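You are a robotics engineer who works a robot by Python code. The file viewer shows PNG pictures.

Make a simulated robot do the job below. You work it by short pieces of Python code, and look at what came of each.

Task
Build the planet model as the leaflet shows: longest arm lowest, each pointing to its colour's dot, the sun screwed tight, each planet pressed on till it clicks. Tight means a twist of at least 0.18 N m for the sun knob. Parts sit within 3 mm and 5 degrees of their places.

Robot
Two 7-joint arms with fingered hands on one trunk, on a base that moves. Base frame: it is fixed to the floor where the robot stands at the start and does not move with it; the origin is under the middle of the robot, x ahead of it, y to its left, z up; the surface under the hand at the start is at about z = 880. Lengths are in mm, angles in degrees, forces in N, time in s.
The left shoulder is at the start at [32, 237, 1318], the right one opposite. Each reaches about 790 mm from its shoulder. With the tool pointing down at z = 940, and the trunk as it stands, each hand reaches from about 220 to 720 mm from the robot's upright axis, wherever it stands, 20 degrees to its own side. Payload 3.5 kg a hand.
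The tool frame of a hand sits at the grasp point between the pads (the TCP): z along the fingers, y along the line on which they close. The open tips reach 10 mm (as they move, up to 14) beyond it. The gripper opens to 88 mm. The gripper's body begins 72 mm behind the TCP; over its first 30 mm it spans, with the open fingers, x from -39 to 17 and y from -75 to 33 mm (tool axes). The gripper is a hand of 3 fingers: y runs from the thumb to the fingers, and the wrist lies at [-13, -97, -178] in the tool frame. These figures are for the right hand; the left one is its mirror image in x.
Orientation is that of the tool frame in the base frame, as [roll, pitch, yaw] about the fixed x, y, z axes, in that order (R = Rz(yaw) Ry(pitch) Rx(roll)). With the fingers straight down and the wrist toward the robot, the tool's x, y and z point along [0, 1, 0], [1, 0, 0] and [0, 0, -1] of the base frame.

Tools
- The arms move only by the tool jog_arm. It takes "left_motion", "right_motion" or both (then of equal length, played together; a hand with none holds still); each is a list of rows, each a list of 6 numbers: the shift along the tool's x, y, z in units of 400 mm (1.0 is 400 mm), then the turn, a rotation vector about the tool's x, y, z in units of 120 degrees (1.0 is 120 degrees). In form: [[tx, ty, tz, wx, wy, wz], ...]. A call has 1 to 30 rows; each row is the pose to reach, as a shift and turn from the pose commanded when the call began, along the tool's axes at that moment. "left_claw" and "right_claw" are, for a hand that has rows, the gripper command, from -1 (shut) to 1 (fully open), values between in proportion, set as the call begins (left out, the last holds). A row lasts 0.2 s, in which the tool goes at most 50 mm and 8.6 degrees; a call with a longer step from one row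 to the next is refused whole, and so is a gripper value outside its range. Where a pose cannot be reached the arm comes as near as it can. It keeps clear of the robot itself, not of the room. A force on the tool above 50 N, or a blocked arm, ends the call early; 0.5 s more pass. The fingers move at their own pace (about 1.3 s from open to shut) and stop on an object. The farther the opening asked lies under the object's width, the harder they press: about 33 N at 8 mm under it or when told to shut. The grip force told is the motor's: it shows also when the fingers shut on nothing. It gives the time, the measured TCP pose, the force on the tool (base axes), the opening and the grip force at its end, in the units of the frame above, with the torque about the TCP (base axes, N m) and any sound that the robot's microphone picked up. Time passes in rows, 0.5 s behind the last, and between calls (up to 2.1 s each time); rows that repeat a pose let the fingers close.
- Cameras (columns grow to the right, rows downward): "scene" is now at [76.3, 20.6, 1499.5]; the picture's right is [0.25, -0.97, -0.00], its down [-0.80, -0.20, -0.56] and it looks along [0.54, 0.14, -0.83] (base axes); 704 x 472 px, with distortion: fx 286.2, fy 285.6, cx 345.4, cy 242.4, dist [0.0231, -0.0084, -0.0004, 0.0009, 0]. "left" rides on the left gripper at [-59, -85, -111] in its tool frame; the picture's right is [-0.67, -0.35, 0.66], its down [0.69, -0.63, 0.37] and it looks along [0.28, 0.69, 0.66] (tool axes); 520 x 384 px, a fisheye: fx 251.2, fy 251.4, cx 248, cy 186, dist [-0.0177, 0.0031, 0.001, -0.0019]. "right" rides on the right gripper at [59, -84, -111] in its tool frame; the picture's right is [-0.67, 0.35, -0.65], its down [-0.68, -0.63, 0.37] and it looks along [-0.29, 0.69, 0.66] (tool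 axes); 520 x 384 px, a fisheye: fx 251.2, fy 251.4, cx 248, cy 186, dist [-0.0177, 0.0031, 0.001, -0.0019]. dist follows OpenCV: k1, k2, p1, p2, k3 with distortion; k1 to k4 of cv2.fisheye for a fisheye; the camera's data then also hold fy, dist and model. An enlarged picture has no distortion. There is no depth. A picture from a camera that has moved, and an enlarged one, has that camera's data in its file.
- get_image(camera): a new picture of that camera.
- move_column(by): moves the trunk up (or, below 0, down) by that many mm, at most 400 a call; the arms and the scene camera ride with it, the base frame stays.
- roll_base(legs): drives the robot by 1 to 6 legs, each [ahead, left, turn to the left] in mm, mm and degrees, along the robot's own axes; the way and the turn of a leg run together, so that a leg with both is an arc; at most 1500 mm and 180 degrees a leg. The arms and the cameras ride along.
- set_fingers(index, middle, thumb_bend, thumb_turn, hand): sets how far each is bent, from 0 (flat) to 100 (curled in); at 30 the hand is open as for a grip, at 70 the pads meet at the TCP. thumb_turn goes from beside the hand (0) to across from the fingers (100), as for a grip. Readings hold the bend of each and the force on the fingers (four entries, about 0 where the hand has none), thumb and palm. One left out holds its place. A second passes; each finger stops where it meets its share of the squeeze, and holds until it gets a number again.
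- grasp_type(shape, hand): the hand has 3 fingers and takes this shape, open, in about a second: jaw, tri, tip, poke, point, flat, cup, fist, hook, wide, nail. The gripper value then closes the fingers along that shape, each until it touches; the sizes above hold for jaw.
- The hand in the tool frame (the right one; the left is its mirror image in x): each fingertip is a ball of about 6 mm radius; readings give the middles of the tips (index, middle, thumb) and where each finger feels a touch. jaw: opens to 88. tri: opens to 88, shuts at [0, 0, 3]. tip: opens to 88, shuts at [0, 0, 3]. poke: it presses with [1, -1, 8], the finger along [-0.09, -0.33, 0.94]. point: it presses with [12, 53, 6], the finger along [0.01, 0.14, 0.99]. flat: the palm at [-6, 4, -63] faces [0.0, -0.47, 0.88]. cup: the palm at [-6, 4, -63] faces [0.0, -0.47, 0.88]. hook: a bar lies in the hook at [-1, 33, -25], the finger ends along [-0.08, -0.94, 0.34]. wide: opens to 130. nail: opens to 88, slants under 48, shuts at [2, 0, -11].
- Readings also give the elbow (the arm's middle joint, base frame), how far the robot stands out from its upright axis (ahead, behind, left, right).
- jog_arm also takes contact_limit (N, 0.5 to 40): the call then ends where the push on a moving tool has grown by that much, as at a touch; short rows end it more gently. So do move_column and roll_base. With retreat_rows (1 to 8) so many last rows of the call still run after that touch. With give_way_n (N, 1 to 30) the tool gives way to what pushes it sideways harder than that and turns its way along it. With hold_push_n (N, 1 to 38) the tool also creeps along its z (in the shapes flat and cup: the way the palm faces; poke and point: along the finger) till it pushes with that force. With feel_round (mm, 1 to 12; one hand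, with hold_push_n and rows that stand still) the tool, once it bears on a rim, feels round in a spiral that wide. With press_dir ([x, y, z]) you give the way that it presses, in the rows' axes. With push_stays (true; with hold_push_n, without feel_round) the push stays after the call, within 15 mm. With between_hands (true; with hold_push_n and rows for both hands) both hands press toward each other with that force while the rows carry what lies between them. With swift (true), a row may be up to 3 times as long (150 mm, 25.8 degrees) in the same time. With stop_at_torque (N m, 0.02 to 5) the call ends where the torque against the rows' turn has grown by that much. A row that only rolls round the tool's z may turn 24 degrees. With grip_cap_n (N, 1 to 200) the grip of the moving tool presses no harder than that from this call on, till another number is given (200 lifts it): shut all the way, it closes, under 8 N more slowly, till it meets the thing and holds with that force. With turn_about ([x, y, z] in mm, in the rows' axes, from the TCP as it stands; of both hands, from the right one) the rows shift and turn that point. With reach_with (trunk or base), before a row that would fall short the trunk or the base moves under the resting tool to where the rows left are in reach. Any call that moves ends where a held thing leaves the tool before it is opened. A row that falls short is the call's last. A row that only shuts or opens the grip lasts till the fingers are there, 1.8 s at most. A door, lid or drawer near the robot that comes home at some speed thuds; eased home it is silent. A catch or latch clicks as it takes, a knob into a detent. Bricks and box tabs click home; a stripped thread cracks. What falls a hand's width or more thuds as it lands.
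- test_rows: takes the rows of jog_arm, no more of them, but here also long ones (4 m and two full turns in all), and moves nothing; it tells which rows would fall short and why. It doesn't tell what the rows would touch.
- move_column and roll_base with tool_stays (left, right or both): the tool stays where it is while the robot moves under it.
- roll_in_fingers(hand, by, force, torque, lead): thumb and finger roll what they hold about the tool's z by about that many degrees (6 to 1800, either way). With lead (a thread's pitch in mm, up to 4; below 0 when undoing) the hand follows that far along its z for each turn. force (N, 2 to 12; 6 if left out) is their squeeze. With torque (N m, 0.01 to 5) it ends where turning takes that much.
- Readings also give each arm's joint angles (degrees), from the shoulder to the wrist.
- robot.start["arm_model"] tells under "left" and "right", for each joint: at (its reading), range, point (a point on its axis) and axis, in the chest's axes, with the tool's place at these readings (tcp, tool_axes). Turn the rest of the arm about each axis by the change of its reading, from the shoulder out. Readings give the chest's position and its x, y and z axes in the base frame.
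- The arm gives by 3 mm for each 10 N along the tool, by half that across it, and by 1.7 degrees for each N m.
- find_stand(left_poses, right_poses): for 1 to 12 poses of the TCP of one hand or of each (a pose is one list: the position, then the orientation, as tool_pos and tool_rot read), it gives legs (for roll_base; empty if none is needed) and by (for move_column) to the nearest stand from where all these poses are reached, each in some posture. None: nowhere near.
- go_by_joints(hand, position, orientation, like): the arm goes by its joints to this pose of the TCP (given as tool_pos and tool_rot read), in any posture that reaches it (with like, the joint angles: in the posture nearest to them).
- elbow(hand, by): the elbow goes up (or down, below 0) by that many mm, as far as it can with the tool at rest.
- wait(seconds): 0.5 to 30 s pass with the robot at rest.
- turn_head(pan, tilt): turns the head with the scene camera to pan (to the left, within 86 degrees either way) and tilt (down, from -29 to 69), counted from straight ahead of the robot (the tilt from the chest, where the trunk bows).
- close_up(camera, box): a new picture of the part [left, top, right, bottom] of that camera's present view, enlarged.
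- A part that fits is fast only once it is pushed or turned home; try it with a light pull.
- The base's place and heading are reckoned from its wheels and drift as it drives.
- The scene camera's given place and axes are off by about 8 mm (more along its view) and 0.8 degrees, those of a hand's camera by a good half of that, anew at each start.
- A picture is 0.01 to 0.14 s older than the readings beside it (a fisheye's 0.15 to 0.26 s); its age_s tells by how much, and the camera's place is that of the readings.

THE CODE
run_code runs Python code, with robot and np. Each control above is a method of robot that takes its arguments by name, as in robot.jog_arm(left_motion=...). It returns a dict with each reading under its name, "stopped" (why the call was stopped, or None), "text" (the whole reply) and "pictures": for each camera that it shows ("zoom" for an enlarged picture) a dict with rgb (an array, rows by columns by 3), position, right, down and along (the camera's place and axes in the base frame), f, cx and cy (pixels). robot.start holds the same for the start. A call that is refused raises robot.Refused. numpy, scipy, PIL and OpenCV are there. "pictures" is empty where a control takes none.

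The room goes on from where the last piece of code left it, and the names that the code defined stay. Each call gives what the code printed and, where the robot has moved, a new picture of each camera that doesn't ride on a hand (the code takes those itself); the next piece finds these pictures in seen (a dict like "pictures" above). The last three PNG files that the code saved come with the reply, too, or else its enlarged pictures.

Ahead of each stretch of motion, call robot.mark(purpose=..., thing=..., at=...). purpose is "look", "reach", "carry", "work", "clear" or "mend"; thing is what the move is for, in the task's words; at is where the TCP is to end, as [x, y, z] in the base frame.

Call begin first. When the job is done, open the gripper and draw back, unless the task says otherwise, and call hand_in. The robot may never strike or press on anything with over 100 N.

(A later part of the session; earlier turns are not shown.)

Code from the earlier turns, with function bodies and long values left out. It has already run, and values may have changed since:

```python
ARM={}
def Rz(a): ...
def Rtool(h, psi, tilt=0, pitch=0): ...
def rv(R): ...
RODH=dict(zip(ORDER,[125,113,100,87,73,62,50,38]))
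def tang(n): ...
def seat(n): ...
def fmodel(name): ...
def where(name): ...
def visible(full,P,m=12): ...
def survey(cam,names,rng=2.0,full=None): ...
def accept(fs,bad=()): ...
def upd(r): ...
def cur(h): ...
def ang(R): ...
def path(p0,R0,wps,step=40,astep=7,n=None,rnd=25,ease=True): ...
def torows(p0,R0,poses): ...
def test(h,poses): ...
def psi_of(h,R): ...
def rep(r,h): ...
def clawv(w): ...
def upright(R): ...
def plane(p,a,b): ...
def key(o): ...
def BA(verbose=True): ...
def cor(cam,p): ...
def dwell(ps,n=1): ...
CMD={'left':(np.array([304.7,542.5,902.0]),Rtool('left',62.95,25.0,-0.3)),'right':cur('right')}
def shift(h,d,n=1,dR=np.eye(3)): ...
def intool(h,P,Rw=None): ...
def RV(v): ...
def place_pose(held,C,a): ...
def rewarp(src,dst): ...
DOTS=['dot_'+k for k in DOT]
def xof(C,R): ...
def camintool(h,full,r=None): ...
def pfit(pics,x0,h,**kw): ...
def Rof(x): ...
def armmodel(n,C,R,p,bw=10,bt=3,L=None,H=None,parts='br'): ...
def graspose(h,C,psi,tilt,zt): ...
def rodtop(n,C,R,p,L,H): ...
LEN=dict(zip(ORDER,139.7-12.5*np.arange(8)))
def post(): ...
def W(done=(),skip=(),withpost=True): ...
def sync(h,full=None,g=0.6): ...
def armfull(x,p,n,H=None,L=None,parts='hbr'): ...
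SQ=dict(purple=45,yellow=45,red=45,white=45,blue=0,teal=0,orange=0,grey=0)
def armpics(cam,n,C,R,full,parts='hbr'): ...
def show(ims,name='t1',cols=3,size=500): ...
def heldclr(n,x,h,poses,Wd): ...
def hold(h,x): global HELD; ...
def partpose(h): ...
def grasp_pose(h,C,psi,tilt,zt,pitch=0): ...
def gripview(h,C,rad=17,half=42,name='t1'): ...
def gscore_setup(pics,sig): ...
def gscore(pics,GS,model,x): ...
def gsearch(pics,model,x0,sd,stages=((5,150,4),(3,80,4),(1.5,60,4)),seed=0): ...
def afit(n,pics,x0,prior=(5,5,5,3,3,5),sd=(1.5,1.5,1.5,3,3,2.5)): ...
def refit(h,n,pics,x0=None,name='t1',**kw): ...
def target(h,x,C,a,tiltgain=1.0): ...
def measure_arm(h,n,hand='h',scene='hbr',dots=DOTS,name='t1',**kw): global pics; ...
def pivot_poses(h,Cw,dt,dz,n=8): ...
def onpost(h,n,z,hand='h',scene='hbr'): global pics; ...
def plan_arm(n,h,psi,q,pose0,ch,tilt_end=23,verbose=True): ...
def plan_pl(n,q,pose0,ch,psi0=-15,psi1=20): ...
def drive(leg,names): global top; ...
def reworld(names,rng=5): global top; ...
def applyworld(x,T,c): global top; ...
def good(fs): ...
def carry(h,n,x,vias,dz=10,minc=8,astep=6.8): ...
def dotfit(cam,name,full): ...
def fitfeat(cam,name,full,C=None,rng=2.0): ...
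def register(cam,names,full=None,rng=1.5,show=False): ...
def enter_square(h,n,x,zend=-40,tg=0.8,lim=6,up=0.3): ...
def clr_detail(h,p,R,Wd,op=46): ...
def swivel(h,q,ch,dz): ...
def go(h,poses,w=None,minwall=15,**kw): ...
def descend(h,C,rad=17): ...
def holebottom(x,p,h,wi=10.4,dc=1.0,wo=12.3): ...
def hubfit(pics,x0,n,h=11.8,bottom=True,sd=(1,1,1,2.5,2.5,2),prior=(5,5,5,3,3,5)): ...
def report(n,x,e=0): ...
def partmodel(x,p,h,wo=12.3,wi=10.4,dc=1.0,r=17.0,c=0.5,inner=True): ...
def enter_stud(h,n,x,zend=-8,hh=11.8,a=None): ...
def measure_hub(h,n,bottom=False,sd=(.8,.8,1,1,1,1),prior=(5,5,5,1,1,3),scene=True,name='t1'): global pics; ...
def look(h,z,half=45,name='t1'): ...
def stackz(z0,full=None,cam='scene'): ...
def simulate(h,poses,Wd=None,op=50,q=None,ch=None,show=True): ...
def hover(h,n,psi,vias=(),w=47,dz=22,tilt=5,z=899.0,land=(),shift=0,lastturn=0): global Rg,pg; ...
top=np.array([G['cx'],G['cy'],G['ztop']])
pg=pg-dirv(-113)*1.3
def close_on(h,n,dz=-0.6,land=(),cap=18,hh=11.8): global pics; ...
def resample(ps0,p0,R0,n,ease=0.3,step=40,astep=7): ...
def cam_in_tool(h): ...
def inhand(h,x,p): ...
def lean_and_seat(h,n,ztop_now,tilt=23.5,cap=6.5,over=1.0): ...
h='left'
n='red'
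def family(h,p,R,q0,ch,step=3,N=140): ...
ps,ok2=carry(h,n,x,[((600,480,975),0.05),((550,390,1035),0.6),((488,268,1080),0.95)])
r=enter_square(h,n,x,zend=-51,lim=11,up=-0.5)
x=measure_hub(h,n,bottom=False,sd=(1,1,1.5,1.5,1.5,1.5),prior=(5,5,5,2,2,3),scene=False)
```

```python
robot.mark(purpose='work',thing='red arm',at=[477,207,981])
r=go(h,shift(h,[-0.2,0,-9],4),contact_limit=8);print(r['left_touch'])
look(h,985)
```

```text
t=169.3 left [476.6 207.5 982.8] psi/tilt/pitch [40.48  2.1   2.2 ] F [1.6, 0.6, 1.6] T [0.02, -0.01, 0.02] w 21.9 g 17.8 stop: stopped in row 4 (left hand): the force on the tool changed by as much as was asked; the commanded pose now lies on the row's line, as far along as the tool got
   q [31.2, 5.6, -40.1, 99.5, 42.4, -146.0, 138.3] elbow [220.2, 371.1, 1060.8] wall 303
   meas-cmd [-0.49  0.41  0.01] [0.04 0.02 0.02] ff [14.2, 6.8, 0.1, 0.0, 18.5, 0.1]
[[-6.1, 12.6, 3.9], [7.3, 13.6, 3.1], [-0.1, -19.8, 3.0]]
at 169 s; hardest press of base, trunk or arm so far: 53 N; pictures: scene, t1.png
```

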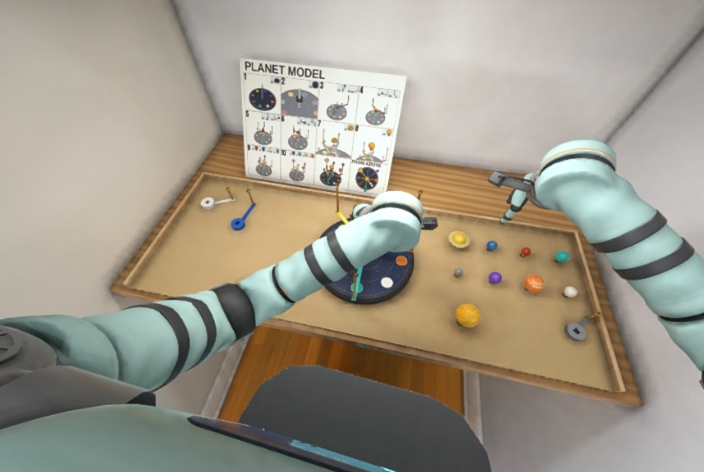

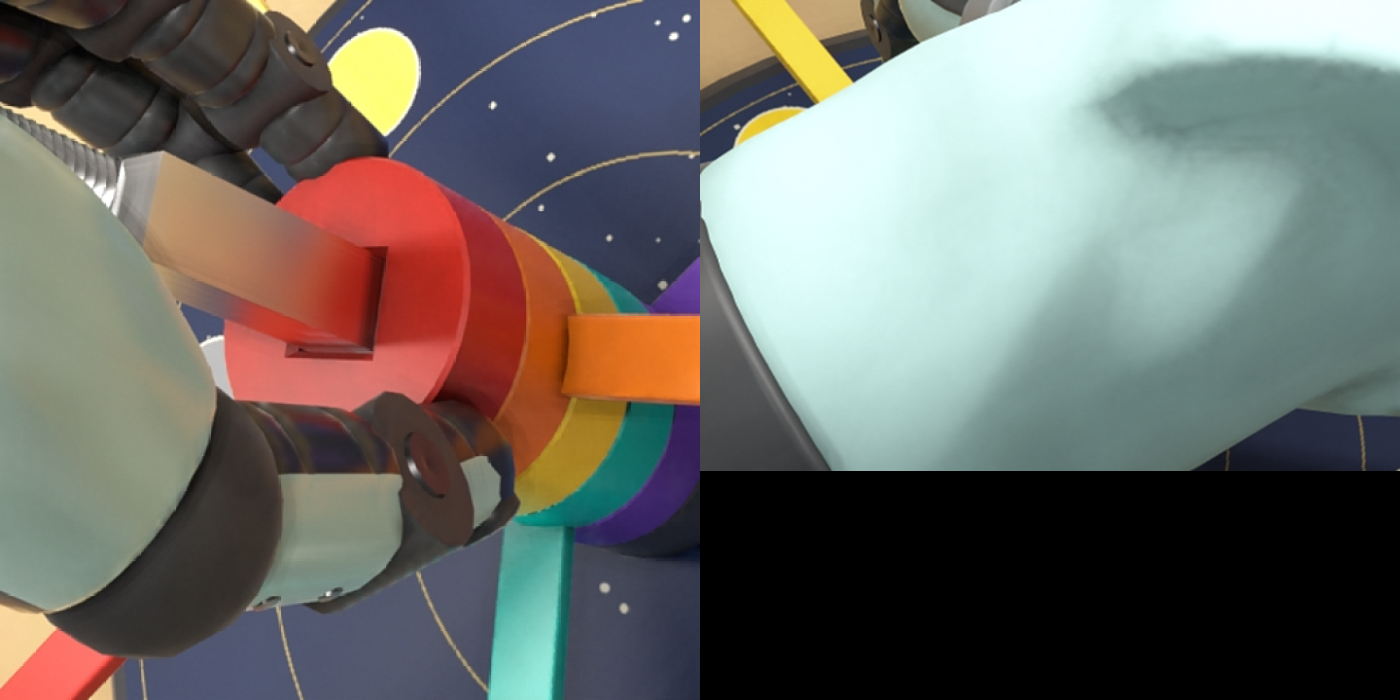

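```python
DONE=['purple','teal','yellow','orange','red']
fs,_=register('scene',DOTS)
for k in ('hub_blue','hub_white','washer','hub_grey'):
    f=fitfeat('scene',k,fs);print(k,f['C'],f['C']-where(k),'%.2f %.2f'%(f['e'],f['sup']))
print(ARM['blue'],ARM['white'],RODH,LEN)
p0,R0=CMD[h]
def plan_pick(h,n,psi,pre,w=46,tilt=4,q=None,done=None):
    done=DONE if done is None else done
    pg,Rg=grasp_pose(h,where('hub_'+n),psi,tilt,899.2,-1.5)
    ps=path(*pre[0],pre[1:]+[(pg+[0,0,47],Rg),(pg+[0,0,22],Rg)],rnd=35)+[(pg,Rg)]
    q1,o=simulate(h,ps,W(done,[n]),op=w,q=q);own=simulate(h,ps,W(done),op=w,q=q,show=False)[1][:,3]
    print('  clr',o[:,3].round(),'own',own[-3:].round(),'margin',o[:,1].min().round(),'wall',o[-1,2].round())
    D=(tang(n)-ARM[n]['ang']+180)%360-180;Rp=Rz(D)@Rg;pp=np.array([*top[:2],1062]);ps2=path(pg,Rg,[(pg+[0,0,80],Rg),((pg+pp)/2+[0,0,100],Rz(D/2)@Rg),(pp,Rp)],rnd=35)+[(np.array([*top[:2],z]),Rp) for z in (1040,1020,seat(n)[2]+9.5)]
    q2,o2=simulate(h,ps2,W(done,[n]),op=34,q=q1);print('  place psi %.0f'%(psi+D),o2[:,3].round(),'margin',o2[:,1].min().round(),clr_detail(h,*ps2[-1],W(done,[n],False),46))
    return q1,q2
for psi in (-55,-70,-85,-97):
    print(psi);plan_pick(h,'blue',psi,[(p0,R0),(p0+[0,0,85],R0),(np.array([490,380,1080.]),Rtool(h,(40+psi)/2,4,-1.5))])
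```

```text
reg scene world [ 0.02 -0.24 -0.01] [-0.01  0.04 -0.  ] 3 max 0.3
hub_blue [491.52 542.59 900.74] [ 0.01 -0.15 -0.09] 0.00 0.97
hub_white [537.55 653.59 900.53] [-0.11 -0.26 -0.29] 0.02 1.00
washer [332.51 455.92 896.89] [-0.94 -0.28 -0.49] 9.00 0.26
hub_grey [ 408.22 -251.72  901.03] [ 0.27 -0.1   0.21] 0.00 0.88
{'C': array([491.51, 542.74, 900.83]), 'ang': np.float64(-7.537479304752133), 'L': np.float64(76.58991828303398)} {'C': array([537.66, 653.84, 900.83]), 'ang': np.float64(-58.200132250297095), 'L': np.float64(64.21935364417762)} {'purple': 122, 'teal': 110, 'yellow': 98, 'orange': 85, 'red': 73, 'blue': 61, 'white': 49, 'grey': 37} {'purple': np.float64(139.7), 'teal': np.float64(127.19999999999999), 'yellow': np.float64(114.69999999999999), 'orange': np.float64(102.19999999999999), 'red': np.float64(89.69999999999999), 'blue': np.float64(77.19999999999999), 'white': np.float64(64.69999999999999), 'grey': np.float64(52.19999999999999)}
-55
sim left 22 rows err 0.0 margin 5 elbowwall 98 clr 12 q [ 21.  38.   4.  62. 101. -95. -43.] elbow [ 180.  555. 1102.]
  clr [ 12.  12.  12.  16.  18.  32.  36.  35.  44.  58.  76.  91. 106. 121. 139. 135. 111.  90.  73.  65.  63.  63.] own [28. 16.  4.] margin 5.0 wall 117.0
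sim left 18 rows err 0.3 margin 32 elbowwall 90 clr 2 q [ 28.  25. -29. 106.  68. -89.  28.] elbow [ 217.  475. 1076.]
  place psi -45 [ 63.  63.  64.  78. 107. 138. 116.  95.  76.  53.  44.  40.  18.  10.  15.  10.  10.   2.] margin 32.0 (np.float64(1.8), array([ -0., -29.,   5.,   7.]), array([454., 224., 976.,   5.]), 'body', np.float64(26.4))
-70
sim left 25 rows err 0.0 margin 5 elbowwall 102 clr 12 q [  28.   38.    3.   51.  106. -106.  -54.] elbow [ 212.  548. 1118.]
  clr [ 12.  12.  12.  15.  17.  24.  40.  35.  35.  41.  52.  66.  81.  93. 104. 118. 133. 130. 110.  92.  76.  64.  59.  58.  58.] own [27. 16.  4.] margin 5.0 wall 126.0
sim left 18 rows err 0.3 margin 38 elbowwall 98 clr 3 q [ 30.  22. -25. 101.  80. -94.  10.] elbow [ 224.  464. 1076.]
  place psi -60 [ 58.  58.  58.  72. 101. 132. 116.  94.  74.  54.  47.  36.  14.   8.  15.  10.  10.   3.] margin 38.0 (np.float64(4.1), array([ -0., -29.,   5.,   7.]), array([454., 224., 976.,   5.]), 'body', np.float64(35.4))
-85
sim left 28 rows err 0.0 margin 5 elbowwall 105 clr 12 q [  37.   37.   -0.   37.  109. -116.  -66.] elbow [ 249.  536. 1142.]
  clr [ 12.  12.  12.  15.  16.  20.  32.  39.  34.  34.  39.  48.  60.  72.  84.  93. 103. 115. 129. 127. 110.  96.  83.  72.  64.  60.  59.  51.] own [27. 16.  4.] margin 5.0 wall 139.0
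sim left 18 rows err 0.3 margin 37 elbowwall 109 clr 6 q [  32.   20.  -22.   94.   91. -102.   -4.] elbow [ 237.  449. 1080.]
  place psi -75 [ 59.  59.  60.  73. 102. 132. 114.  93.  75.  56.  52.  35.  12.   7.  15.  10.  10.   6.] margin 37.0 (np.float64(8.7), array([ -0., -29.,   5.,   7.]), array([454., 224., 976.,   5.]), 'body', np.float64(46.3))
-97
sim left 30 rows err 0.2 margin 5 elbowwall 107 clr 12 q [  46.   36.   -4.   21.  108. -121.  -79.] elbow [ 285.  520. 1172.]
  clr [ 12.  12.  12.  15.  17.  19.  28.  41.  36.  34.  35.  41.  49.  60.  72.  82.  90.  99. 110. 123. 131. 116. 104.  92.  83.  75.  68.  64.  60.  44.] own [27. 16.  4.] margin 5.0 wall 157.0
sim left 18 rows err 0.3 margin 25 elbowwall 120 clr 7 q [  35.   17.  -19.   88.   99. -112.  -12.] elbow [ 249.  432. 1085.]
  place psi -87 [ 56.  65.  66.  79. 107. 138. 114.  94.  77.  60.  57.  35.  13.   7.  15.  10.  10.   8.] margin 25.0 (np.float64(12.2), array([ -0., -29.,   5.,   7.]), array([460., 218., 976.,   5.]), 'body', np.float64(47.1))
at 169 s; hardest press of base, trunk or arm so far: 53 N; pictures: 1415_zoom.png, 1416_zoom.png, 1417_zoom.png
```

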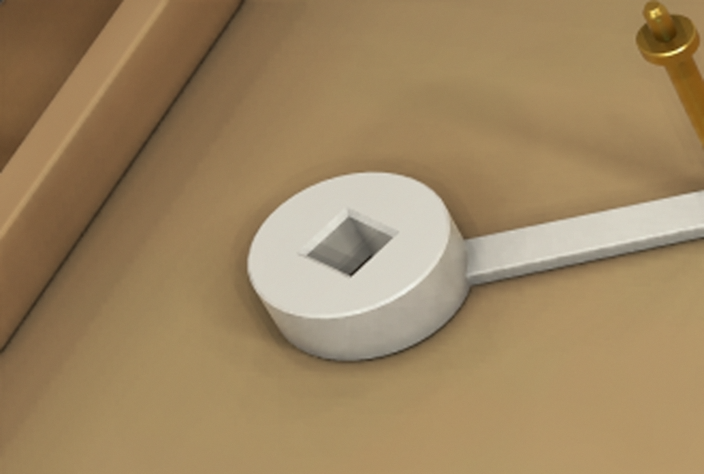

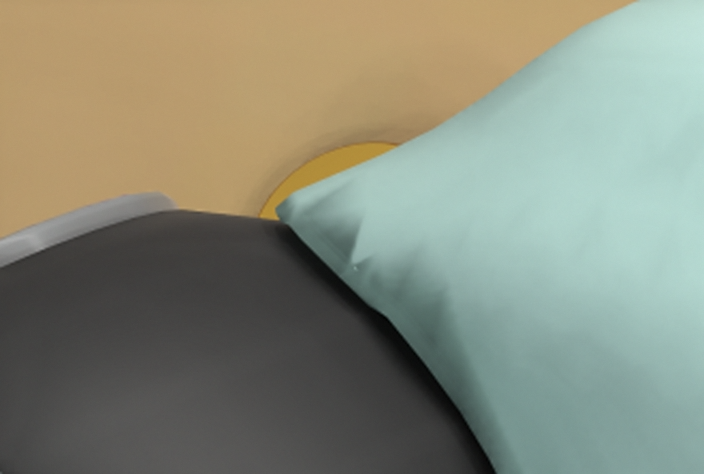

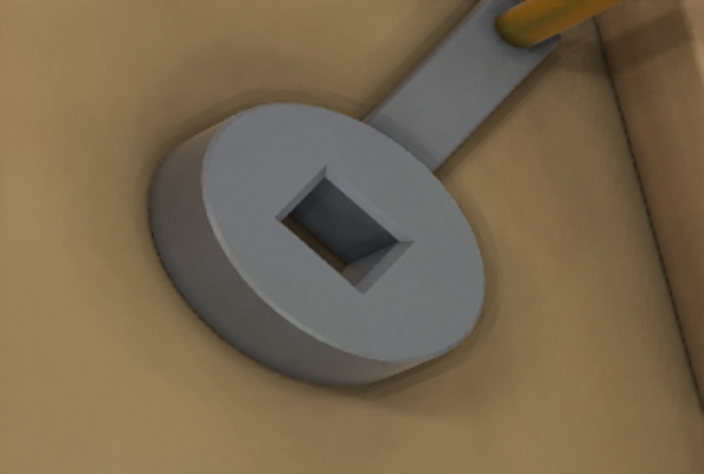

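```python
def release(h,n,wps,w=46,at=None,minc=3):
    p0,R0=CMD[h];ps=[(p0,R0)]*2+path(p0,R0,wps,rnd=30)
    q,o=simulate(h,ps,W(DONE),op=w);print(o[:,3].round(),o[:,2].round(),o[:,1].round())
    t=test(h,ps);assert 'every row' in t['text'] and o[3:,3].min()>minc and len(ps)<=30
    robot.mark(purpose='clear',thing=n,at=[float(v) for v in ps[-1][0].round()])
    r=go(h,ps,w=w);assert not r['stopped'];return r
release(h,'red arm',[(p0+[0,0,84],Rz(-8)@R0),(np.array([482,300,1085.]),Rtool(h,0,4,-1.5))])
n='blue'
ok=hover(h,n,-80,vias=[(np.array([490,480,1030.]),Rtool(h,-60,4,-1.5))],w=46,tilt=4,z=899.2,land=['hub_white','washer']+DOTS);print(ok,pg)
fs,_=register('scene',DOTS);xs,im=stackz(987,fs);print(xs,seat('red')[2]+12);show([im],'t1',1,600)
```

```text
sim left 11 rows err 0.0 margin 7 elbowwall 173 clr -2 q [  30.   30.  -21.  123.   66. -124.   86.] elbow [ 225.  501. 1094.]
[-2. -2. 12. 12. 15. 19. 31. 41. 41. 41. 42.] [302. 302. 307. 317. 332. 312. 275. 238. 207. 186. 173.] [19. 19. 16. 11.  7.  9. 15. 22. 22. 21. 21.]
test: every row is in reach
left fingertips at the last pose, as now bent (base frame): [[499.0, 293.0, 1081.0], [499.0, 307.0, 1081.0], [459.0, 298.0, 1080.0]]
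t=173.7 left [ 480.3  298.2 1084.3] psi/tilt/pitch [0.09 4.   1.3 ] F [-0.5, 0.9, -0.1] T [-0.01, -0.01, 0.0] w 46.3 g 0.0 stop: None
   q [31.1, 31.7, -22.9, 123.5, 67.5, -124.3, 89.0] elbow [229.1, 509.9, 1099.9] wall 164
   meas-cmd [-1.7 -1.8 -0.7] [ 0.    0.2  -0.01] ff [0.0, 0.0, 0.1, 0.0, 0.0, 0.1]
sim left 16 rows err 0.0 margin 21 elbowwall 80 clr 42 q [  32.   42.   -5.   48.  116. -113.  -57.] elbow [ 227.  557. 1139.]
[ 42.  43.  47.  54.  65.  78.  90. 104. 120. 137. 115.  96.  79.  65.  59.  58.] [ 42.  43.  47.  54.  65.  78.  90. 104. 120. 118. 100.  79.  60.  42.  28.  16.] [155. 142. 129. 117. 106.  97.  90.  85.  81.  80.  81.  87.  94. 102. 110. 117.]
test: every row is in reach
left fingertips at the last pose, as now bent (base frame): [[492.0, 513.0, 896.0], [506.0, 515.0, 896.0], [487.0, 572.0, 895.0]]
t=177.7 left [490.2 539.5 919.1] psi/tilt/pitch [-79.89   4.     1.6 ] F [-0.2, -0.3, 0.2] T [0.01, 0.02, -0.01] w 46.3 g 0.0 stop: None
   q [31.3, 41.9, -5.0, 50.8, 116.0, -112.4, -55.5] elbow [221.0, 561.7, 1133.4] wall 112
   meas-cmd [ 0.06 -1.78 -2.1 ] [-0.1  -0.02  0.01] ff [0.0, 0.1, 0.0, 0.0, 0.0, 0.1]
reg left world [-0.54  0.26 -1.39] [-0.1   0.11  0.01] 3 max 0.6
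sync left cam [-1.08 -2.04 -2.45] tool [ 0.06 -1.78 -2.1 ] rot [-0.08  0.05  0.07]
part offset [ 0.14 -0.07  0.1 ] 0.023937325376512497 0.7122538085786925 17.022110960735247
True [490.14 541.28 899.2 ]
reg scene world [-0.01 -0.24  0.02] [-0.01  0.05  0.01] 8 max 0.3
[985.12  -0.14  -1.43] 985.862692966201
at 178 s; hardest press of base, trunk or arm so far: 53 N; pictures: scene, t2.png, t1.png
```

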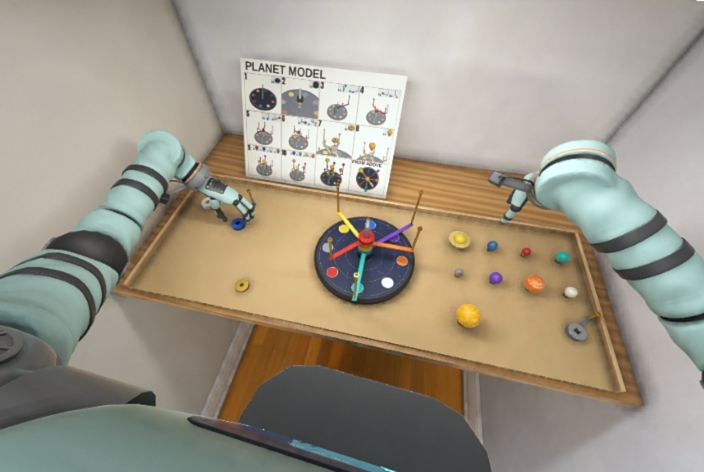

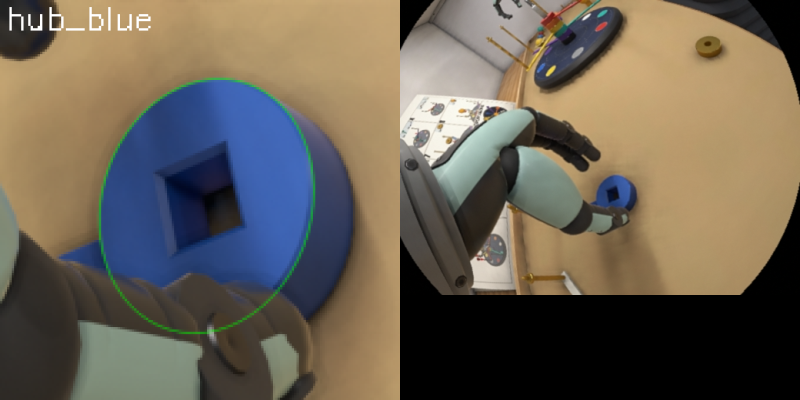

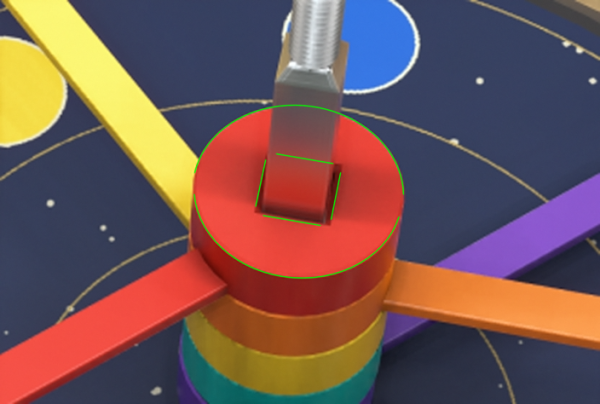

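```python
r=descend(h,where('hub_blue'))
```

```text
t=179.9 left [490.6 538.6 900.8] psi/tilt/pitch [-79.89   4.     1.6 ] F [0.1, -0.3, -0.9] T [0.01, -0.02, 0.03] w 46.3 g 0.0 stop: None
   q [32.5, 40.3, -5.0, 45.5, 113.4, -110.4, -60.4] elbow [227.2, 551.7, 1131.1] wall 122
   meas-cmd [ 0.46 -2.68  1.6 ] [-0.1  -0.02  0.01] ff [0.1, 0.1, 0.1, 0.1, 0.0, 0.1]
[[-5.5, 28.5, 4.7], [8.6, 29.6, 2.5], [0.1, -30.3, 2.7]]
tips [[489.43 512.1  895.64]
 [503.62 513.54 896.88]
 [484.75 571.01 895.71]]
at 180 s; hardest press of base, trunk or arm so far: 53 N; pictures: scene, t1.png
```

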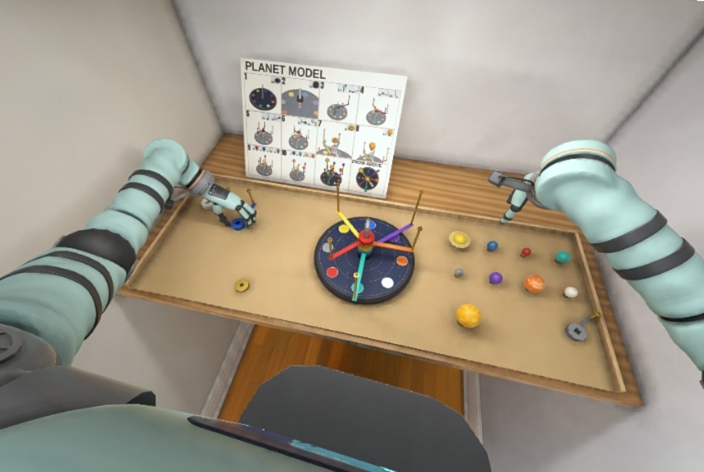

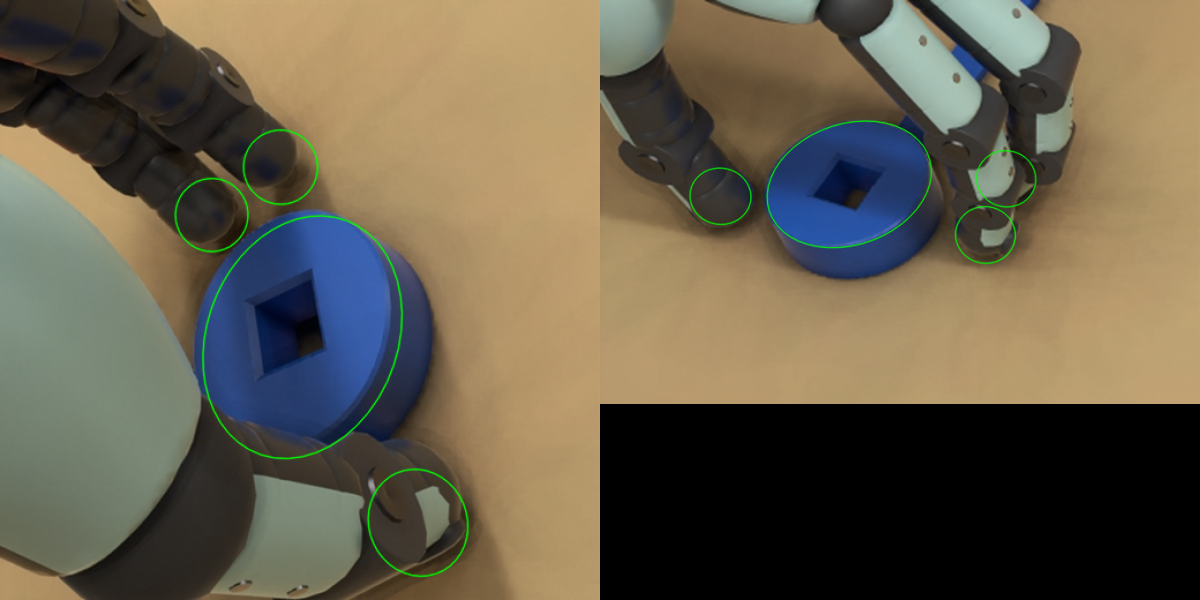

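```python
x,ok=close_on(h,n,dz=-0.4,land=['washer']+DOTS);print(ok)
x[3:5]=0
ps,ok2=carry(h,n,x,[((490,535,985),0.05),((475,400,1070),0.5),((470,270,1088),0.9)]);print(ok2,len(ps))
```

```text
t=182.1 left [489.8 539.9 898.3] psi/tilt/pitch [-79.89   4.     1.6 ] F [0.1, 0.0, 0.1] T [0.0, -0.02, 0.01] w 22.4 g 17.8 stop: None
   q [32.4, 40.2, -5.0, 45.5, 113.3, -110.3, -60.5] elbow [228.6, 552.7, 1135.9] wall 122
   meas-cmd [-0.34 -1.38 -0.5 ] [-0.1  -0.02  0.01] ff [13.3, 5.7, 0.1, 0.0, 18.5, 0.0]
[[-5.7, 16.0, 4.1], [9.1, 17.8, 2.7], [1.0, -21.8, 2.6]]
reg left world [-0.67  0.39  0.32] [-0.05  0.01  0.06] 7 max 0.6
sync left cam [-0.93 -1.27 -0.72] tool [-0.34 -1.38 -0.5 ] rot [-0.11 -0.01  0.05]
  without bore [ 0.04 -0.03 -0.06 -0.21  0.05 -0.12]
[492.27 543.28 902.23   0.28   0.33  -7.94] 0.20593438887927468 [491.51 542.74 901.83] -7.537479304752133
tips below hub top [7.06 6.65 7.06]
True
sim left 17 rows err 0.3 margin 39 elbowwall 87 clr 12 q [ 40.  29. -28. 102.  96. -98.  13.] elbow [ 268.  486. 1122.]
held [ 56.  56.  57.  58.  63.  84. 116. 150. 132. 102.  69.  39.  23.  28.  29.  13.  10.] hand [ 55.  58.  59.  61.  63.  74. 102. 132. 117.  97.  76.  62.  62.  39.  19.  12.  13.] step 1.2 deg 38 mm end [ 472.27  201.65 1061.9 ] [-69.6    4.01   1.56]
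test: every row is in reach
left fingertips at the last pose, as now bent (base frame): [[474.0, 186.0, 1059.0], [487.0, 189.0, 1059.0], [466.0, 224.0, 1058.0]]
True 17
at 182 s; hardest press of base, trunk or arm so far: 53 N; pictures: scene, t2.png
```

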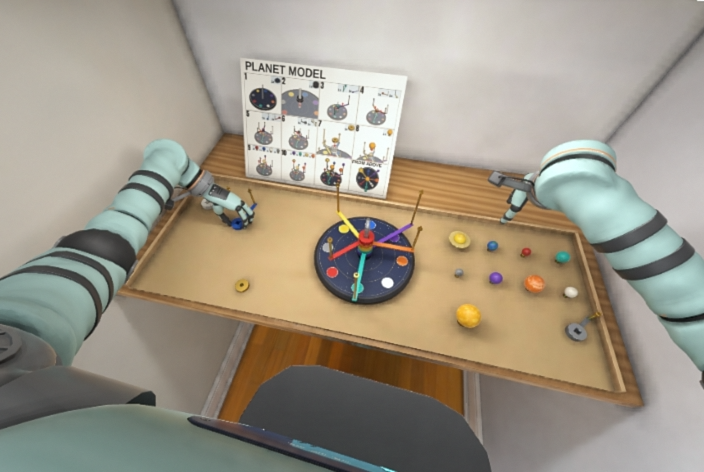

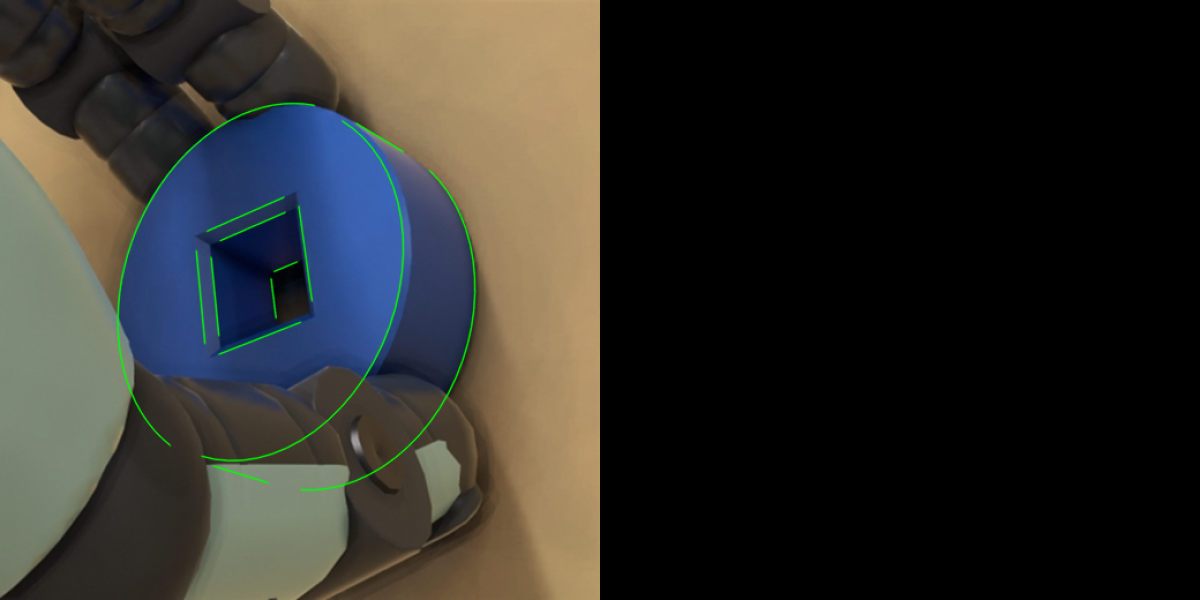

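```python
robot.mark(purpose='carry',thing='blue arm',at=[472,202,994])
r=go(h,dwell(ps))
x=measure_hub(h,n,bottom=True,sd=(1.5,1.5,1.5,3,3,2),prior=(5,5,5,3,3,4))
```

```text
t=186.9 left [ 471.6  203.7 1062.1] psi/tilt/pitch [-69.79   3.8    1.6 ] F [0.8, -0.8, 0.4] T [-0.02, -0.01, 0.01] w 21.4 g 18.4 stop: None
   q [39.2, 28.9, -27.0, 103.3, 95.9, -99.6, 13.0] elbow [263.8, 487.1, 1118.7] wall 189
   meas-cmd [-0.67  2.05  0.2 ] [ 0.04 -0.21 -0.19] ff [11.9, 6.7, 0.0, 0.0, 18.0, 0.0]
reg left world [-1.11 -0.69 -0.74] [ 0.03  0.02 -0.05] 7 max 0.8
reg scene world [-0.01 -0.24  0.  ] [-0.01  0.05  0.01] 8 max 0.3
sync left cam [-1.36  1.09 -0.61] tool [-0.67  2.05  0.2 ] rot [ 0.01 -0.17 -0.17]
  without bore [-0.01  0.    0.02 -0.02 -0.06 -0.34]
off [-0.1   1.58 21.18] tilt [-0.77  0.73] dyaw 5.12 e 0.32 bottom off [-0.25  1.42]
exp [-0.32  0.46 21.93]
at 187 s; hardest press of base, trunk or arm so far: 53 N; pictures: scene, t1.png
```

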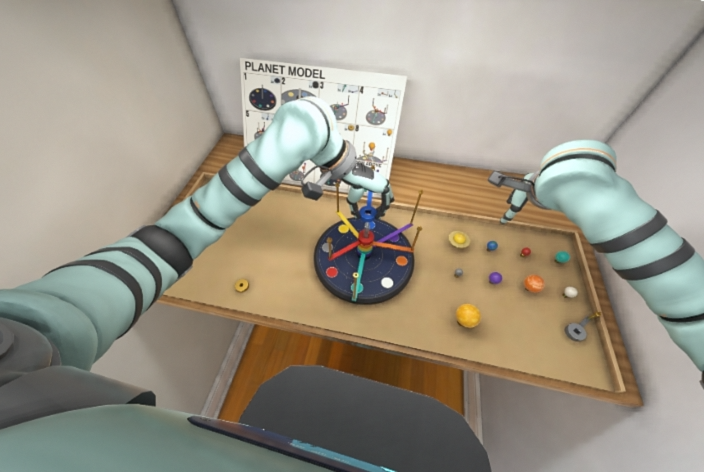

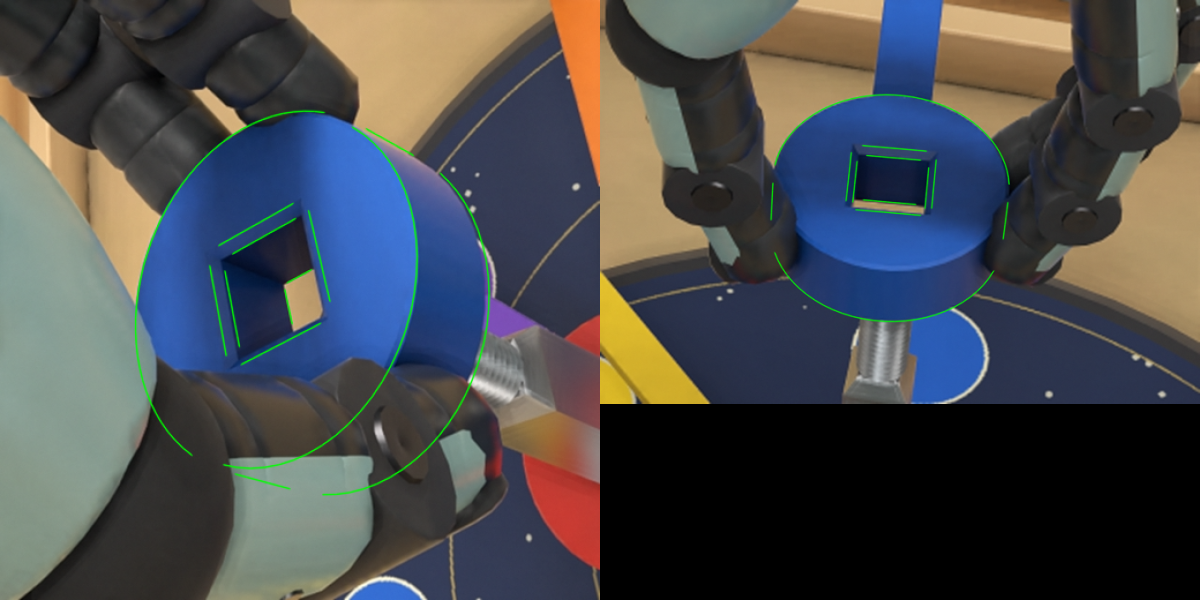

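```python
r=enter_stud(h,n,x)
x=measure_hub(h,n,bottom=False,sd=(1,1,1,1.5,1.5,2),prior=(5,5,5,2,2,3))
```

```text
t=189.2 left [ 470.9  199.8 1033.6] psi/tilt/pitch [-74.64   2.9    1.2 ] F [-0.7, -0.4, -0.4] T [-0.01, 0.0, 0.02] w 21.4 g 17.9 stop: None
   q [37.7, 27.2, -28.2, 99.5, 95.2, -98.2, 4.1] elbow [257.7, 480.9, 1113.1] wall 195
   meas-cmd [-0.82 -0.98  1.04] [-0.06 -0.13  0.15] ff [11.7, 6.9, 0.1, 0.1, 18.2, 0.0]
reg left world [-1.34 -0.78 -0.09] [ 0.    0.08 -0.04] 7 max 0.7
reg scene world [ 0.02 -0.22 -0.  ] [-0.    0.04  0.01] 7 max 0.3
sync left cam [-0.31 -0.4   0.7 ] tool [-0.82 -0.98  1.04] rot [-0.03 -0.08  0.11]
  without bore [-0.03  0.    0.02  0.04  0.05  0.1 ]
off [ 0.49 -0.94 -6.55] tilt [-0.56  1.36] dyaw -1.58 e 0.32 bottom off [ 0.21 -1.06]
exp [-0.17 -0.2  -7.74]
at 189 s; hardest press of base, trunk or arm so far: 53 N; pictures: scene, t1.png
```

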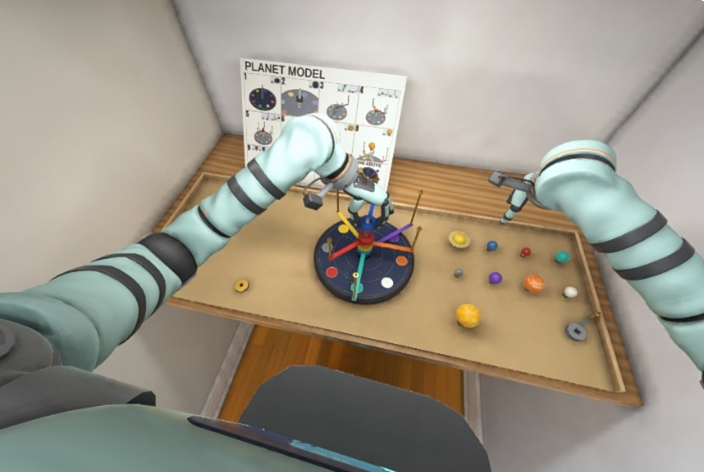

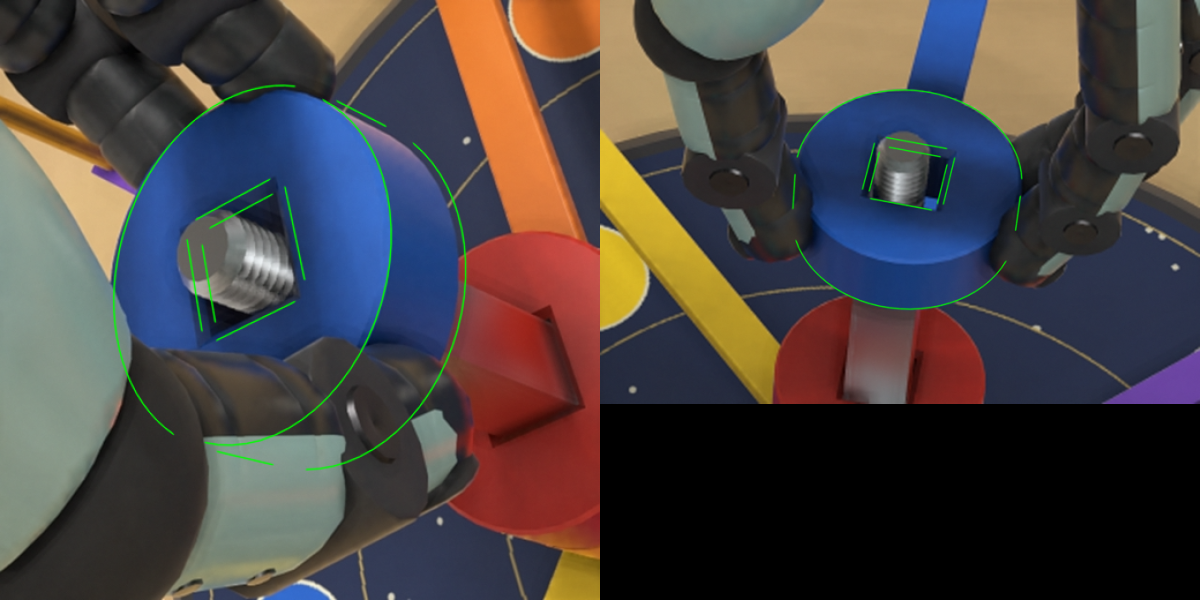

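```python
x[5]=tang(n)-0.9;x[3:5]*=0.6
r=enter_square(h,n,x,zend=-50,lim=9,up=-0.5)
print(partpose(h)[0]-top);look(h,995)
```

```text
t=192.3 left [471.6 202.7 994.3] psi/tilt/pitch [-73.85   2.2    1.2 ] F [-1.5, -0.4, 2.5] T [0.02, 0.07, 0.0] w 21.8 g 17.6 stop: stopped in row 10 (left hand): the force on the tool changed by as much as was asked; the commanded pose now lies on the row's line, as far along as the tool got
   q [33.4, 24.8, -28.1, 97.0, 89.3, -94.3, -1.8] elbow [240.7, 470.0, 1087.9] wall 205
   meas-cmd [ 0.43  1.2  -0.  ] [-0.13 -0.13  0.01] ff [12.8, 7.0, 0.1, 0.1, 18.9, 0.0]
[  0.     0.   -45.02]
at 192 s; hardest press of base, trunk or arm so far: 53 N; pictures: scene, t1.png
```

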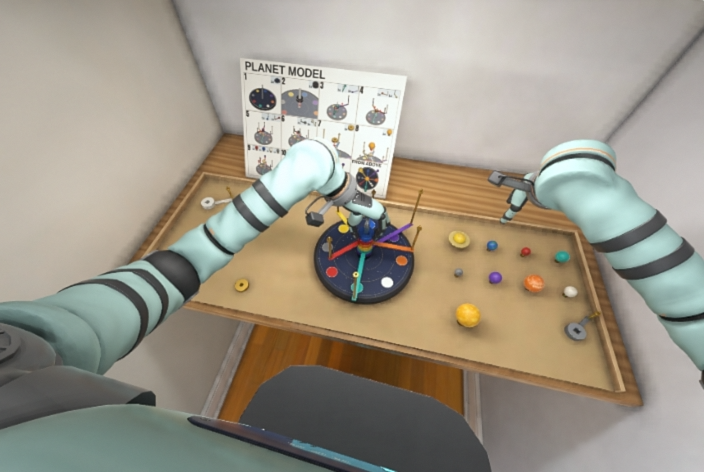

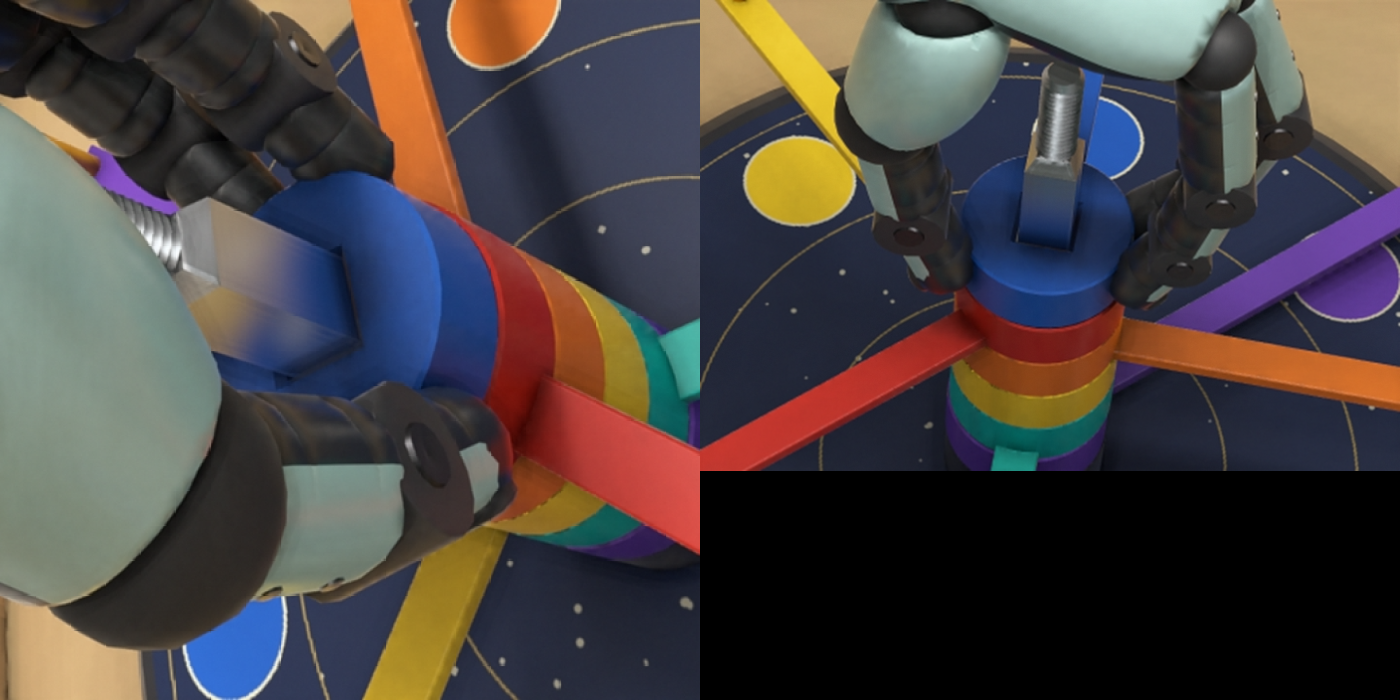

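```python
DONE=['purple','teal','yellow','orange','red','blue']
p0,R0=CMD[h]
for psi in (5,20,32):
    print(psi);plan_pick(h,'white',psi,[(p0,R0),(p0+[0,0,78],R0),(np.array([500,400,1070.]),Rtool(h,(-74+psi)/2,4,-1.5)),(np.array([535,610,990.]),Rtool(h,psi-5,4,-1.5))])
```

```text
5
sim left 21 rows err 0.2 margin 36 elbowwall 80 clr 14 q [ 19.  41.   5.  60.  67. -60.   0.] elbow [ 168.  568. 1107.]
  clr [ 14.  14.  16.  19.  16.  36.  35.  39.  60.  89. 122. 157. 137. 112.  90.  69.  53.  40.  34.  33.  33.] own [28. 16.  4.] margin 36.0 wall 104.0
sim left 21 rows err 0.3 margin 37 elbowwall 78 clr 7 q [ 34.  25. -27.  98.  89. -95.   3.] elbow [ 242.  472. 1094.]
  place psi -69 [ 33.  33.  33.  42.  62.  85. 109. 135. 159. 126.  92.  62.  40.  36.  36.  14.   7.  15.  10.  10.  10.] margin 37.0 (np.float64(16.6), array([ 9., 29.,  6.,  7.]), array([494., 206., 988.,   5.]), 'body', np.float64(48.8))
20
sim left 23 rows err 0.2 margin 34 elbowwall 82 clr 14 q [ 17.  41.   2.  66.  52. -59.  27.] elbow [ 159.  567. 1101.]
  clr [ 14.  14.  15.  22.  14.  24.  45.  33.  40.  56.  80. 111. 144. 165. 148. 128. 110.  93.  79.  66.  61.  60.  60.] own [28. 16.  4.] margin 34.0 wall 104.0
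sim left 21 rows err 0.3 margin 31 elbowwall 80 clr 8 q [ 31.  25. -28. 104.  77. -92.  19.] elbow [ 229.  476. 1084.]
  place psi -54 [ 60.  60.  60.  69.  89. 111. 134. 159. 165. 130.  95.  63.  42.  33.  40.  18.   9.  15.  10.  10.   8.] margin 31.0 (np.float64(12.2), array([ 9., 29.,  6.,  7.]), array([494., 206., 988.,   5.]), 'body', np.float64(39.4))
32
sim left 25 rows err 0.2 margin 32 elbowwall 84 clr 14 q [ 17.  41.  -1.  69.  41. -62.  48.] elbow [ 159.  566. 1100.]
  clr [ 14.  14.  15.  22.  15.  19.  36.  36.  33.  43.  60.  83. 111. 142. 170. 160. 149. 139. 128. 110.  90.  73.  66.  64.  64.] own [28. 16.  4.] margin 32.0 wall 106.0
sim left 21 rows err 0.3 margin 27 elbowwall 86 clr 5 q [ 29.  25. -29. 108.  67. -92.  33.] elbow [ 220.  475. 1078.]
  place psi -42 [ 67.  67.  68.  81. 109. 132. 156. 173. 170. 135.  99.  65.  41.  32.  42.  22.  11.  15.  10.  10.   5.] margin 27.0 (np.float64(7.9), array([ 9., 29.,  6.,  7.]), array([501., 206., 988.,   5.]), 'body', np.float64(33.6))
at 192 s; hardest press of base, trunk or arm so far: 53 N; pictures: none, as the robot has not moved
```

```python
release(h,'blue arm',[(p0+[0,0,80],R0),(np.array([486,310,1085.]),Rtool(h,-52,4,-1.5))])
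n='white'
ok=hover(h,n,15,vias=[(np.array([525,570,1020.]),Rtool(h,0,4,-1.5))],w=46,tilt=4,z=899.2,land=['washer']+DOTS);print(ok,pg)
fs,_=register('scene',DOTS);xs,im=stackz(998,fs);print(xs,seat('blue')[2]+12);show([im],'t1',1,600)
```

```text
sim left 9 rows err 0.3 margin 36 elbowwall 124 clr 5 q [ 33.  41. -17. 108.  97. -98.  21.] elbow [ 228.  551. 1135.]
[ 5.  5. 14. 14. 24. 20. 39. 45. 42.] [205. 205. 202. 197. 189. 167. 148. 133. 124.] [48. 48. 46. 44. 41. 39. 37. 36. 36.]
test: every row is in reach
left fingertips at the last pose, as now bent (base frame): [[492.0, 294.0, 1081.0], [505.0, 300.0, 1081.0], [473.0, 326.0, 1081.0]]
t=195.6 left [ 486.9  310.5 1083.4] psi/tilt/pitch [-52.2   4.    1.5] F [0.3, 0.1, 0.1] T [0.0, -0.03, 0.02] w 46.5 g 0.1 stop: None
   q [32.7, 41.7, -17.1, 109.0, 97.1, -98.1, 21.0] elbow [228.1, 551.9, 1134.0] wall 122
   meas-cmd [ 0.9  0.5 -1.6] [-0.  -0.  -0.3] ff [0.0, 0.0, 0.0, 0.0, 0.0, 0.0]
sim left 14 rows err 0.2 margin 35 elbowwall 75 clr 41 q [ 17.  42.   4.  69.  58. -63.  21.] elbow [ 158.  574. 1105.]
[ 41.  48.  61.  84. 113. 147. 152. 129. 107.  89.  73.  59.  52.  51.] [ 41.  48.  61.  84. 113. 147. 128.  96.  71.  46.  29.  34.  29.  16.] [115. 108.  99.  92.  85.  80.  77.  75.  75.  79.  84.  88.  93.  97.]
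test: every row is in reach
left fingertips at the last pose, as now bent (base frame): [[567.0, 656.0, 898.0], [563.0, 669.0, 897.0], [509.0, 645.0, 896.0]]
t=199.6 left [539.8 654.8 920.3] psi/tilt/pitch [15.12  4.    1.7 ] F [0.4, 0.8, 0.1] T [0.0, -0.01, 0.03] w 46.4 g 0.0 stop: None
   q [16.8, 42.5, 3.9, 69.7, 57.9, -62.7, 21.7] elbow [152.7, 577.4, 1106.8] wall 94
   meas-cmd [ 0.57  2.19 -0.9 ] [ 0.05 -0.19  0.01] ff [0.0, 0.0, 0.0, 0.1, 0.0, 0.0]
reg left world [-0.86 -0.01 -0.42] [-0.11  0.05  0.  ] 1 max 0.4
sync left cam [ 0.39  2.25 -1.71] tool [ 0.57  2.19 -0.9 ] rot [-0.01 -0.08  0.06]
part offset [ 0.08 -0.    0.04] 0.022503638926191075 0.8451424032509578 17.069657631231554
True [539.23 652.61 899.2 ]
reg scene world [-0.02 -0.21  0.01] [-0.01  0.04  0.02] 8 max 0.4
[997.85   1.42  -0.54] 997.862692966201
at 200 s; hardest press of base, trunk or arm so far: 53 N; pictures: scene, t2.png, t1.png
```

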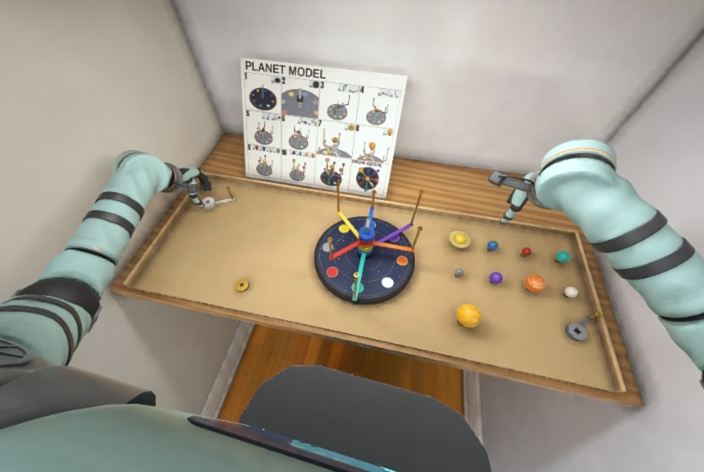

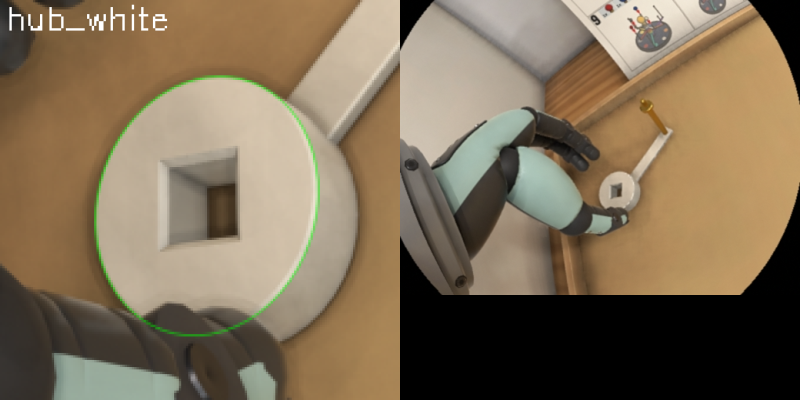

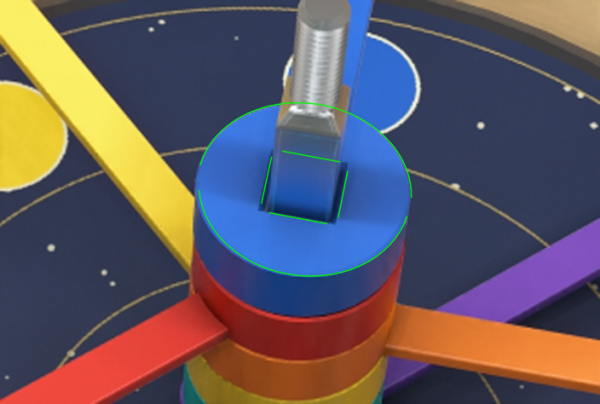

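```python
r=descend(h,where('hub_white'))
```

```text
t=201.1 left [539.6 652.4 898.7] psi/tilt/pitch [15.3  4.   1.5] F [1.0, 0.2, -0.2] T [0.0, 0.01, -0.01] w 46.6 g 0.1 stop: None
   q [17.0, 41.0, 3.0, 66.7, 56.4, -59.0, 19.4] elbow [157.0, 571.7, 1097.4] wall 100
   meas-cmd [ 0.37 -0.21 -0.5 ] [ 0.  -0.   0.2] ff [0.0, 0.0, 0.0, 0.0, 0.2, 0.0]
[[-4.5, 29.1, 3.4], [8.1, 29.2, 3.4], [-0.5, -29.9, 2.7]]
tips [[568.63 655.65 896.88]
 [565.47 667.81 896.01]
 [510.62 644.17 895.76]]
at 201 s; hardest press of base, trunk or arm so far: 53 N; pictures: scene, t1.png
```

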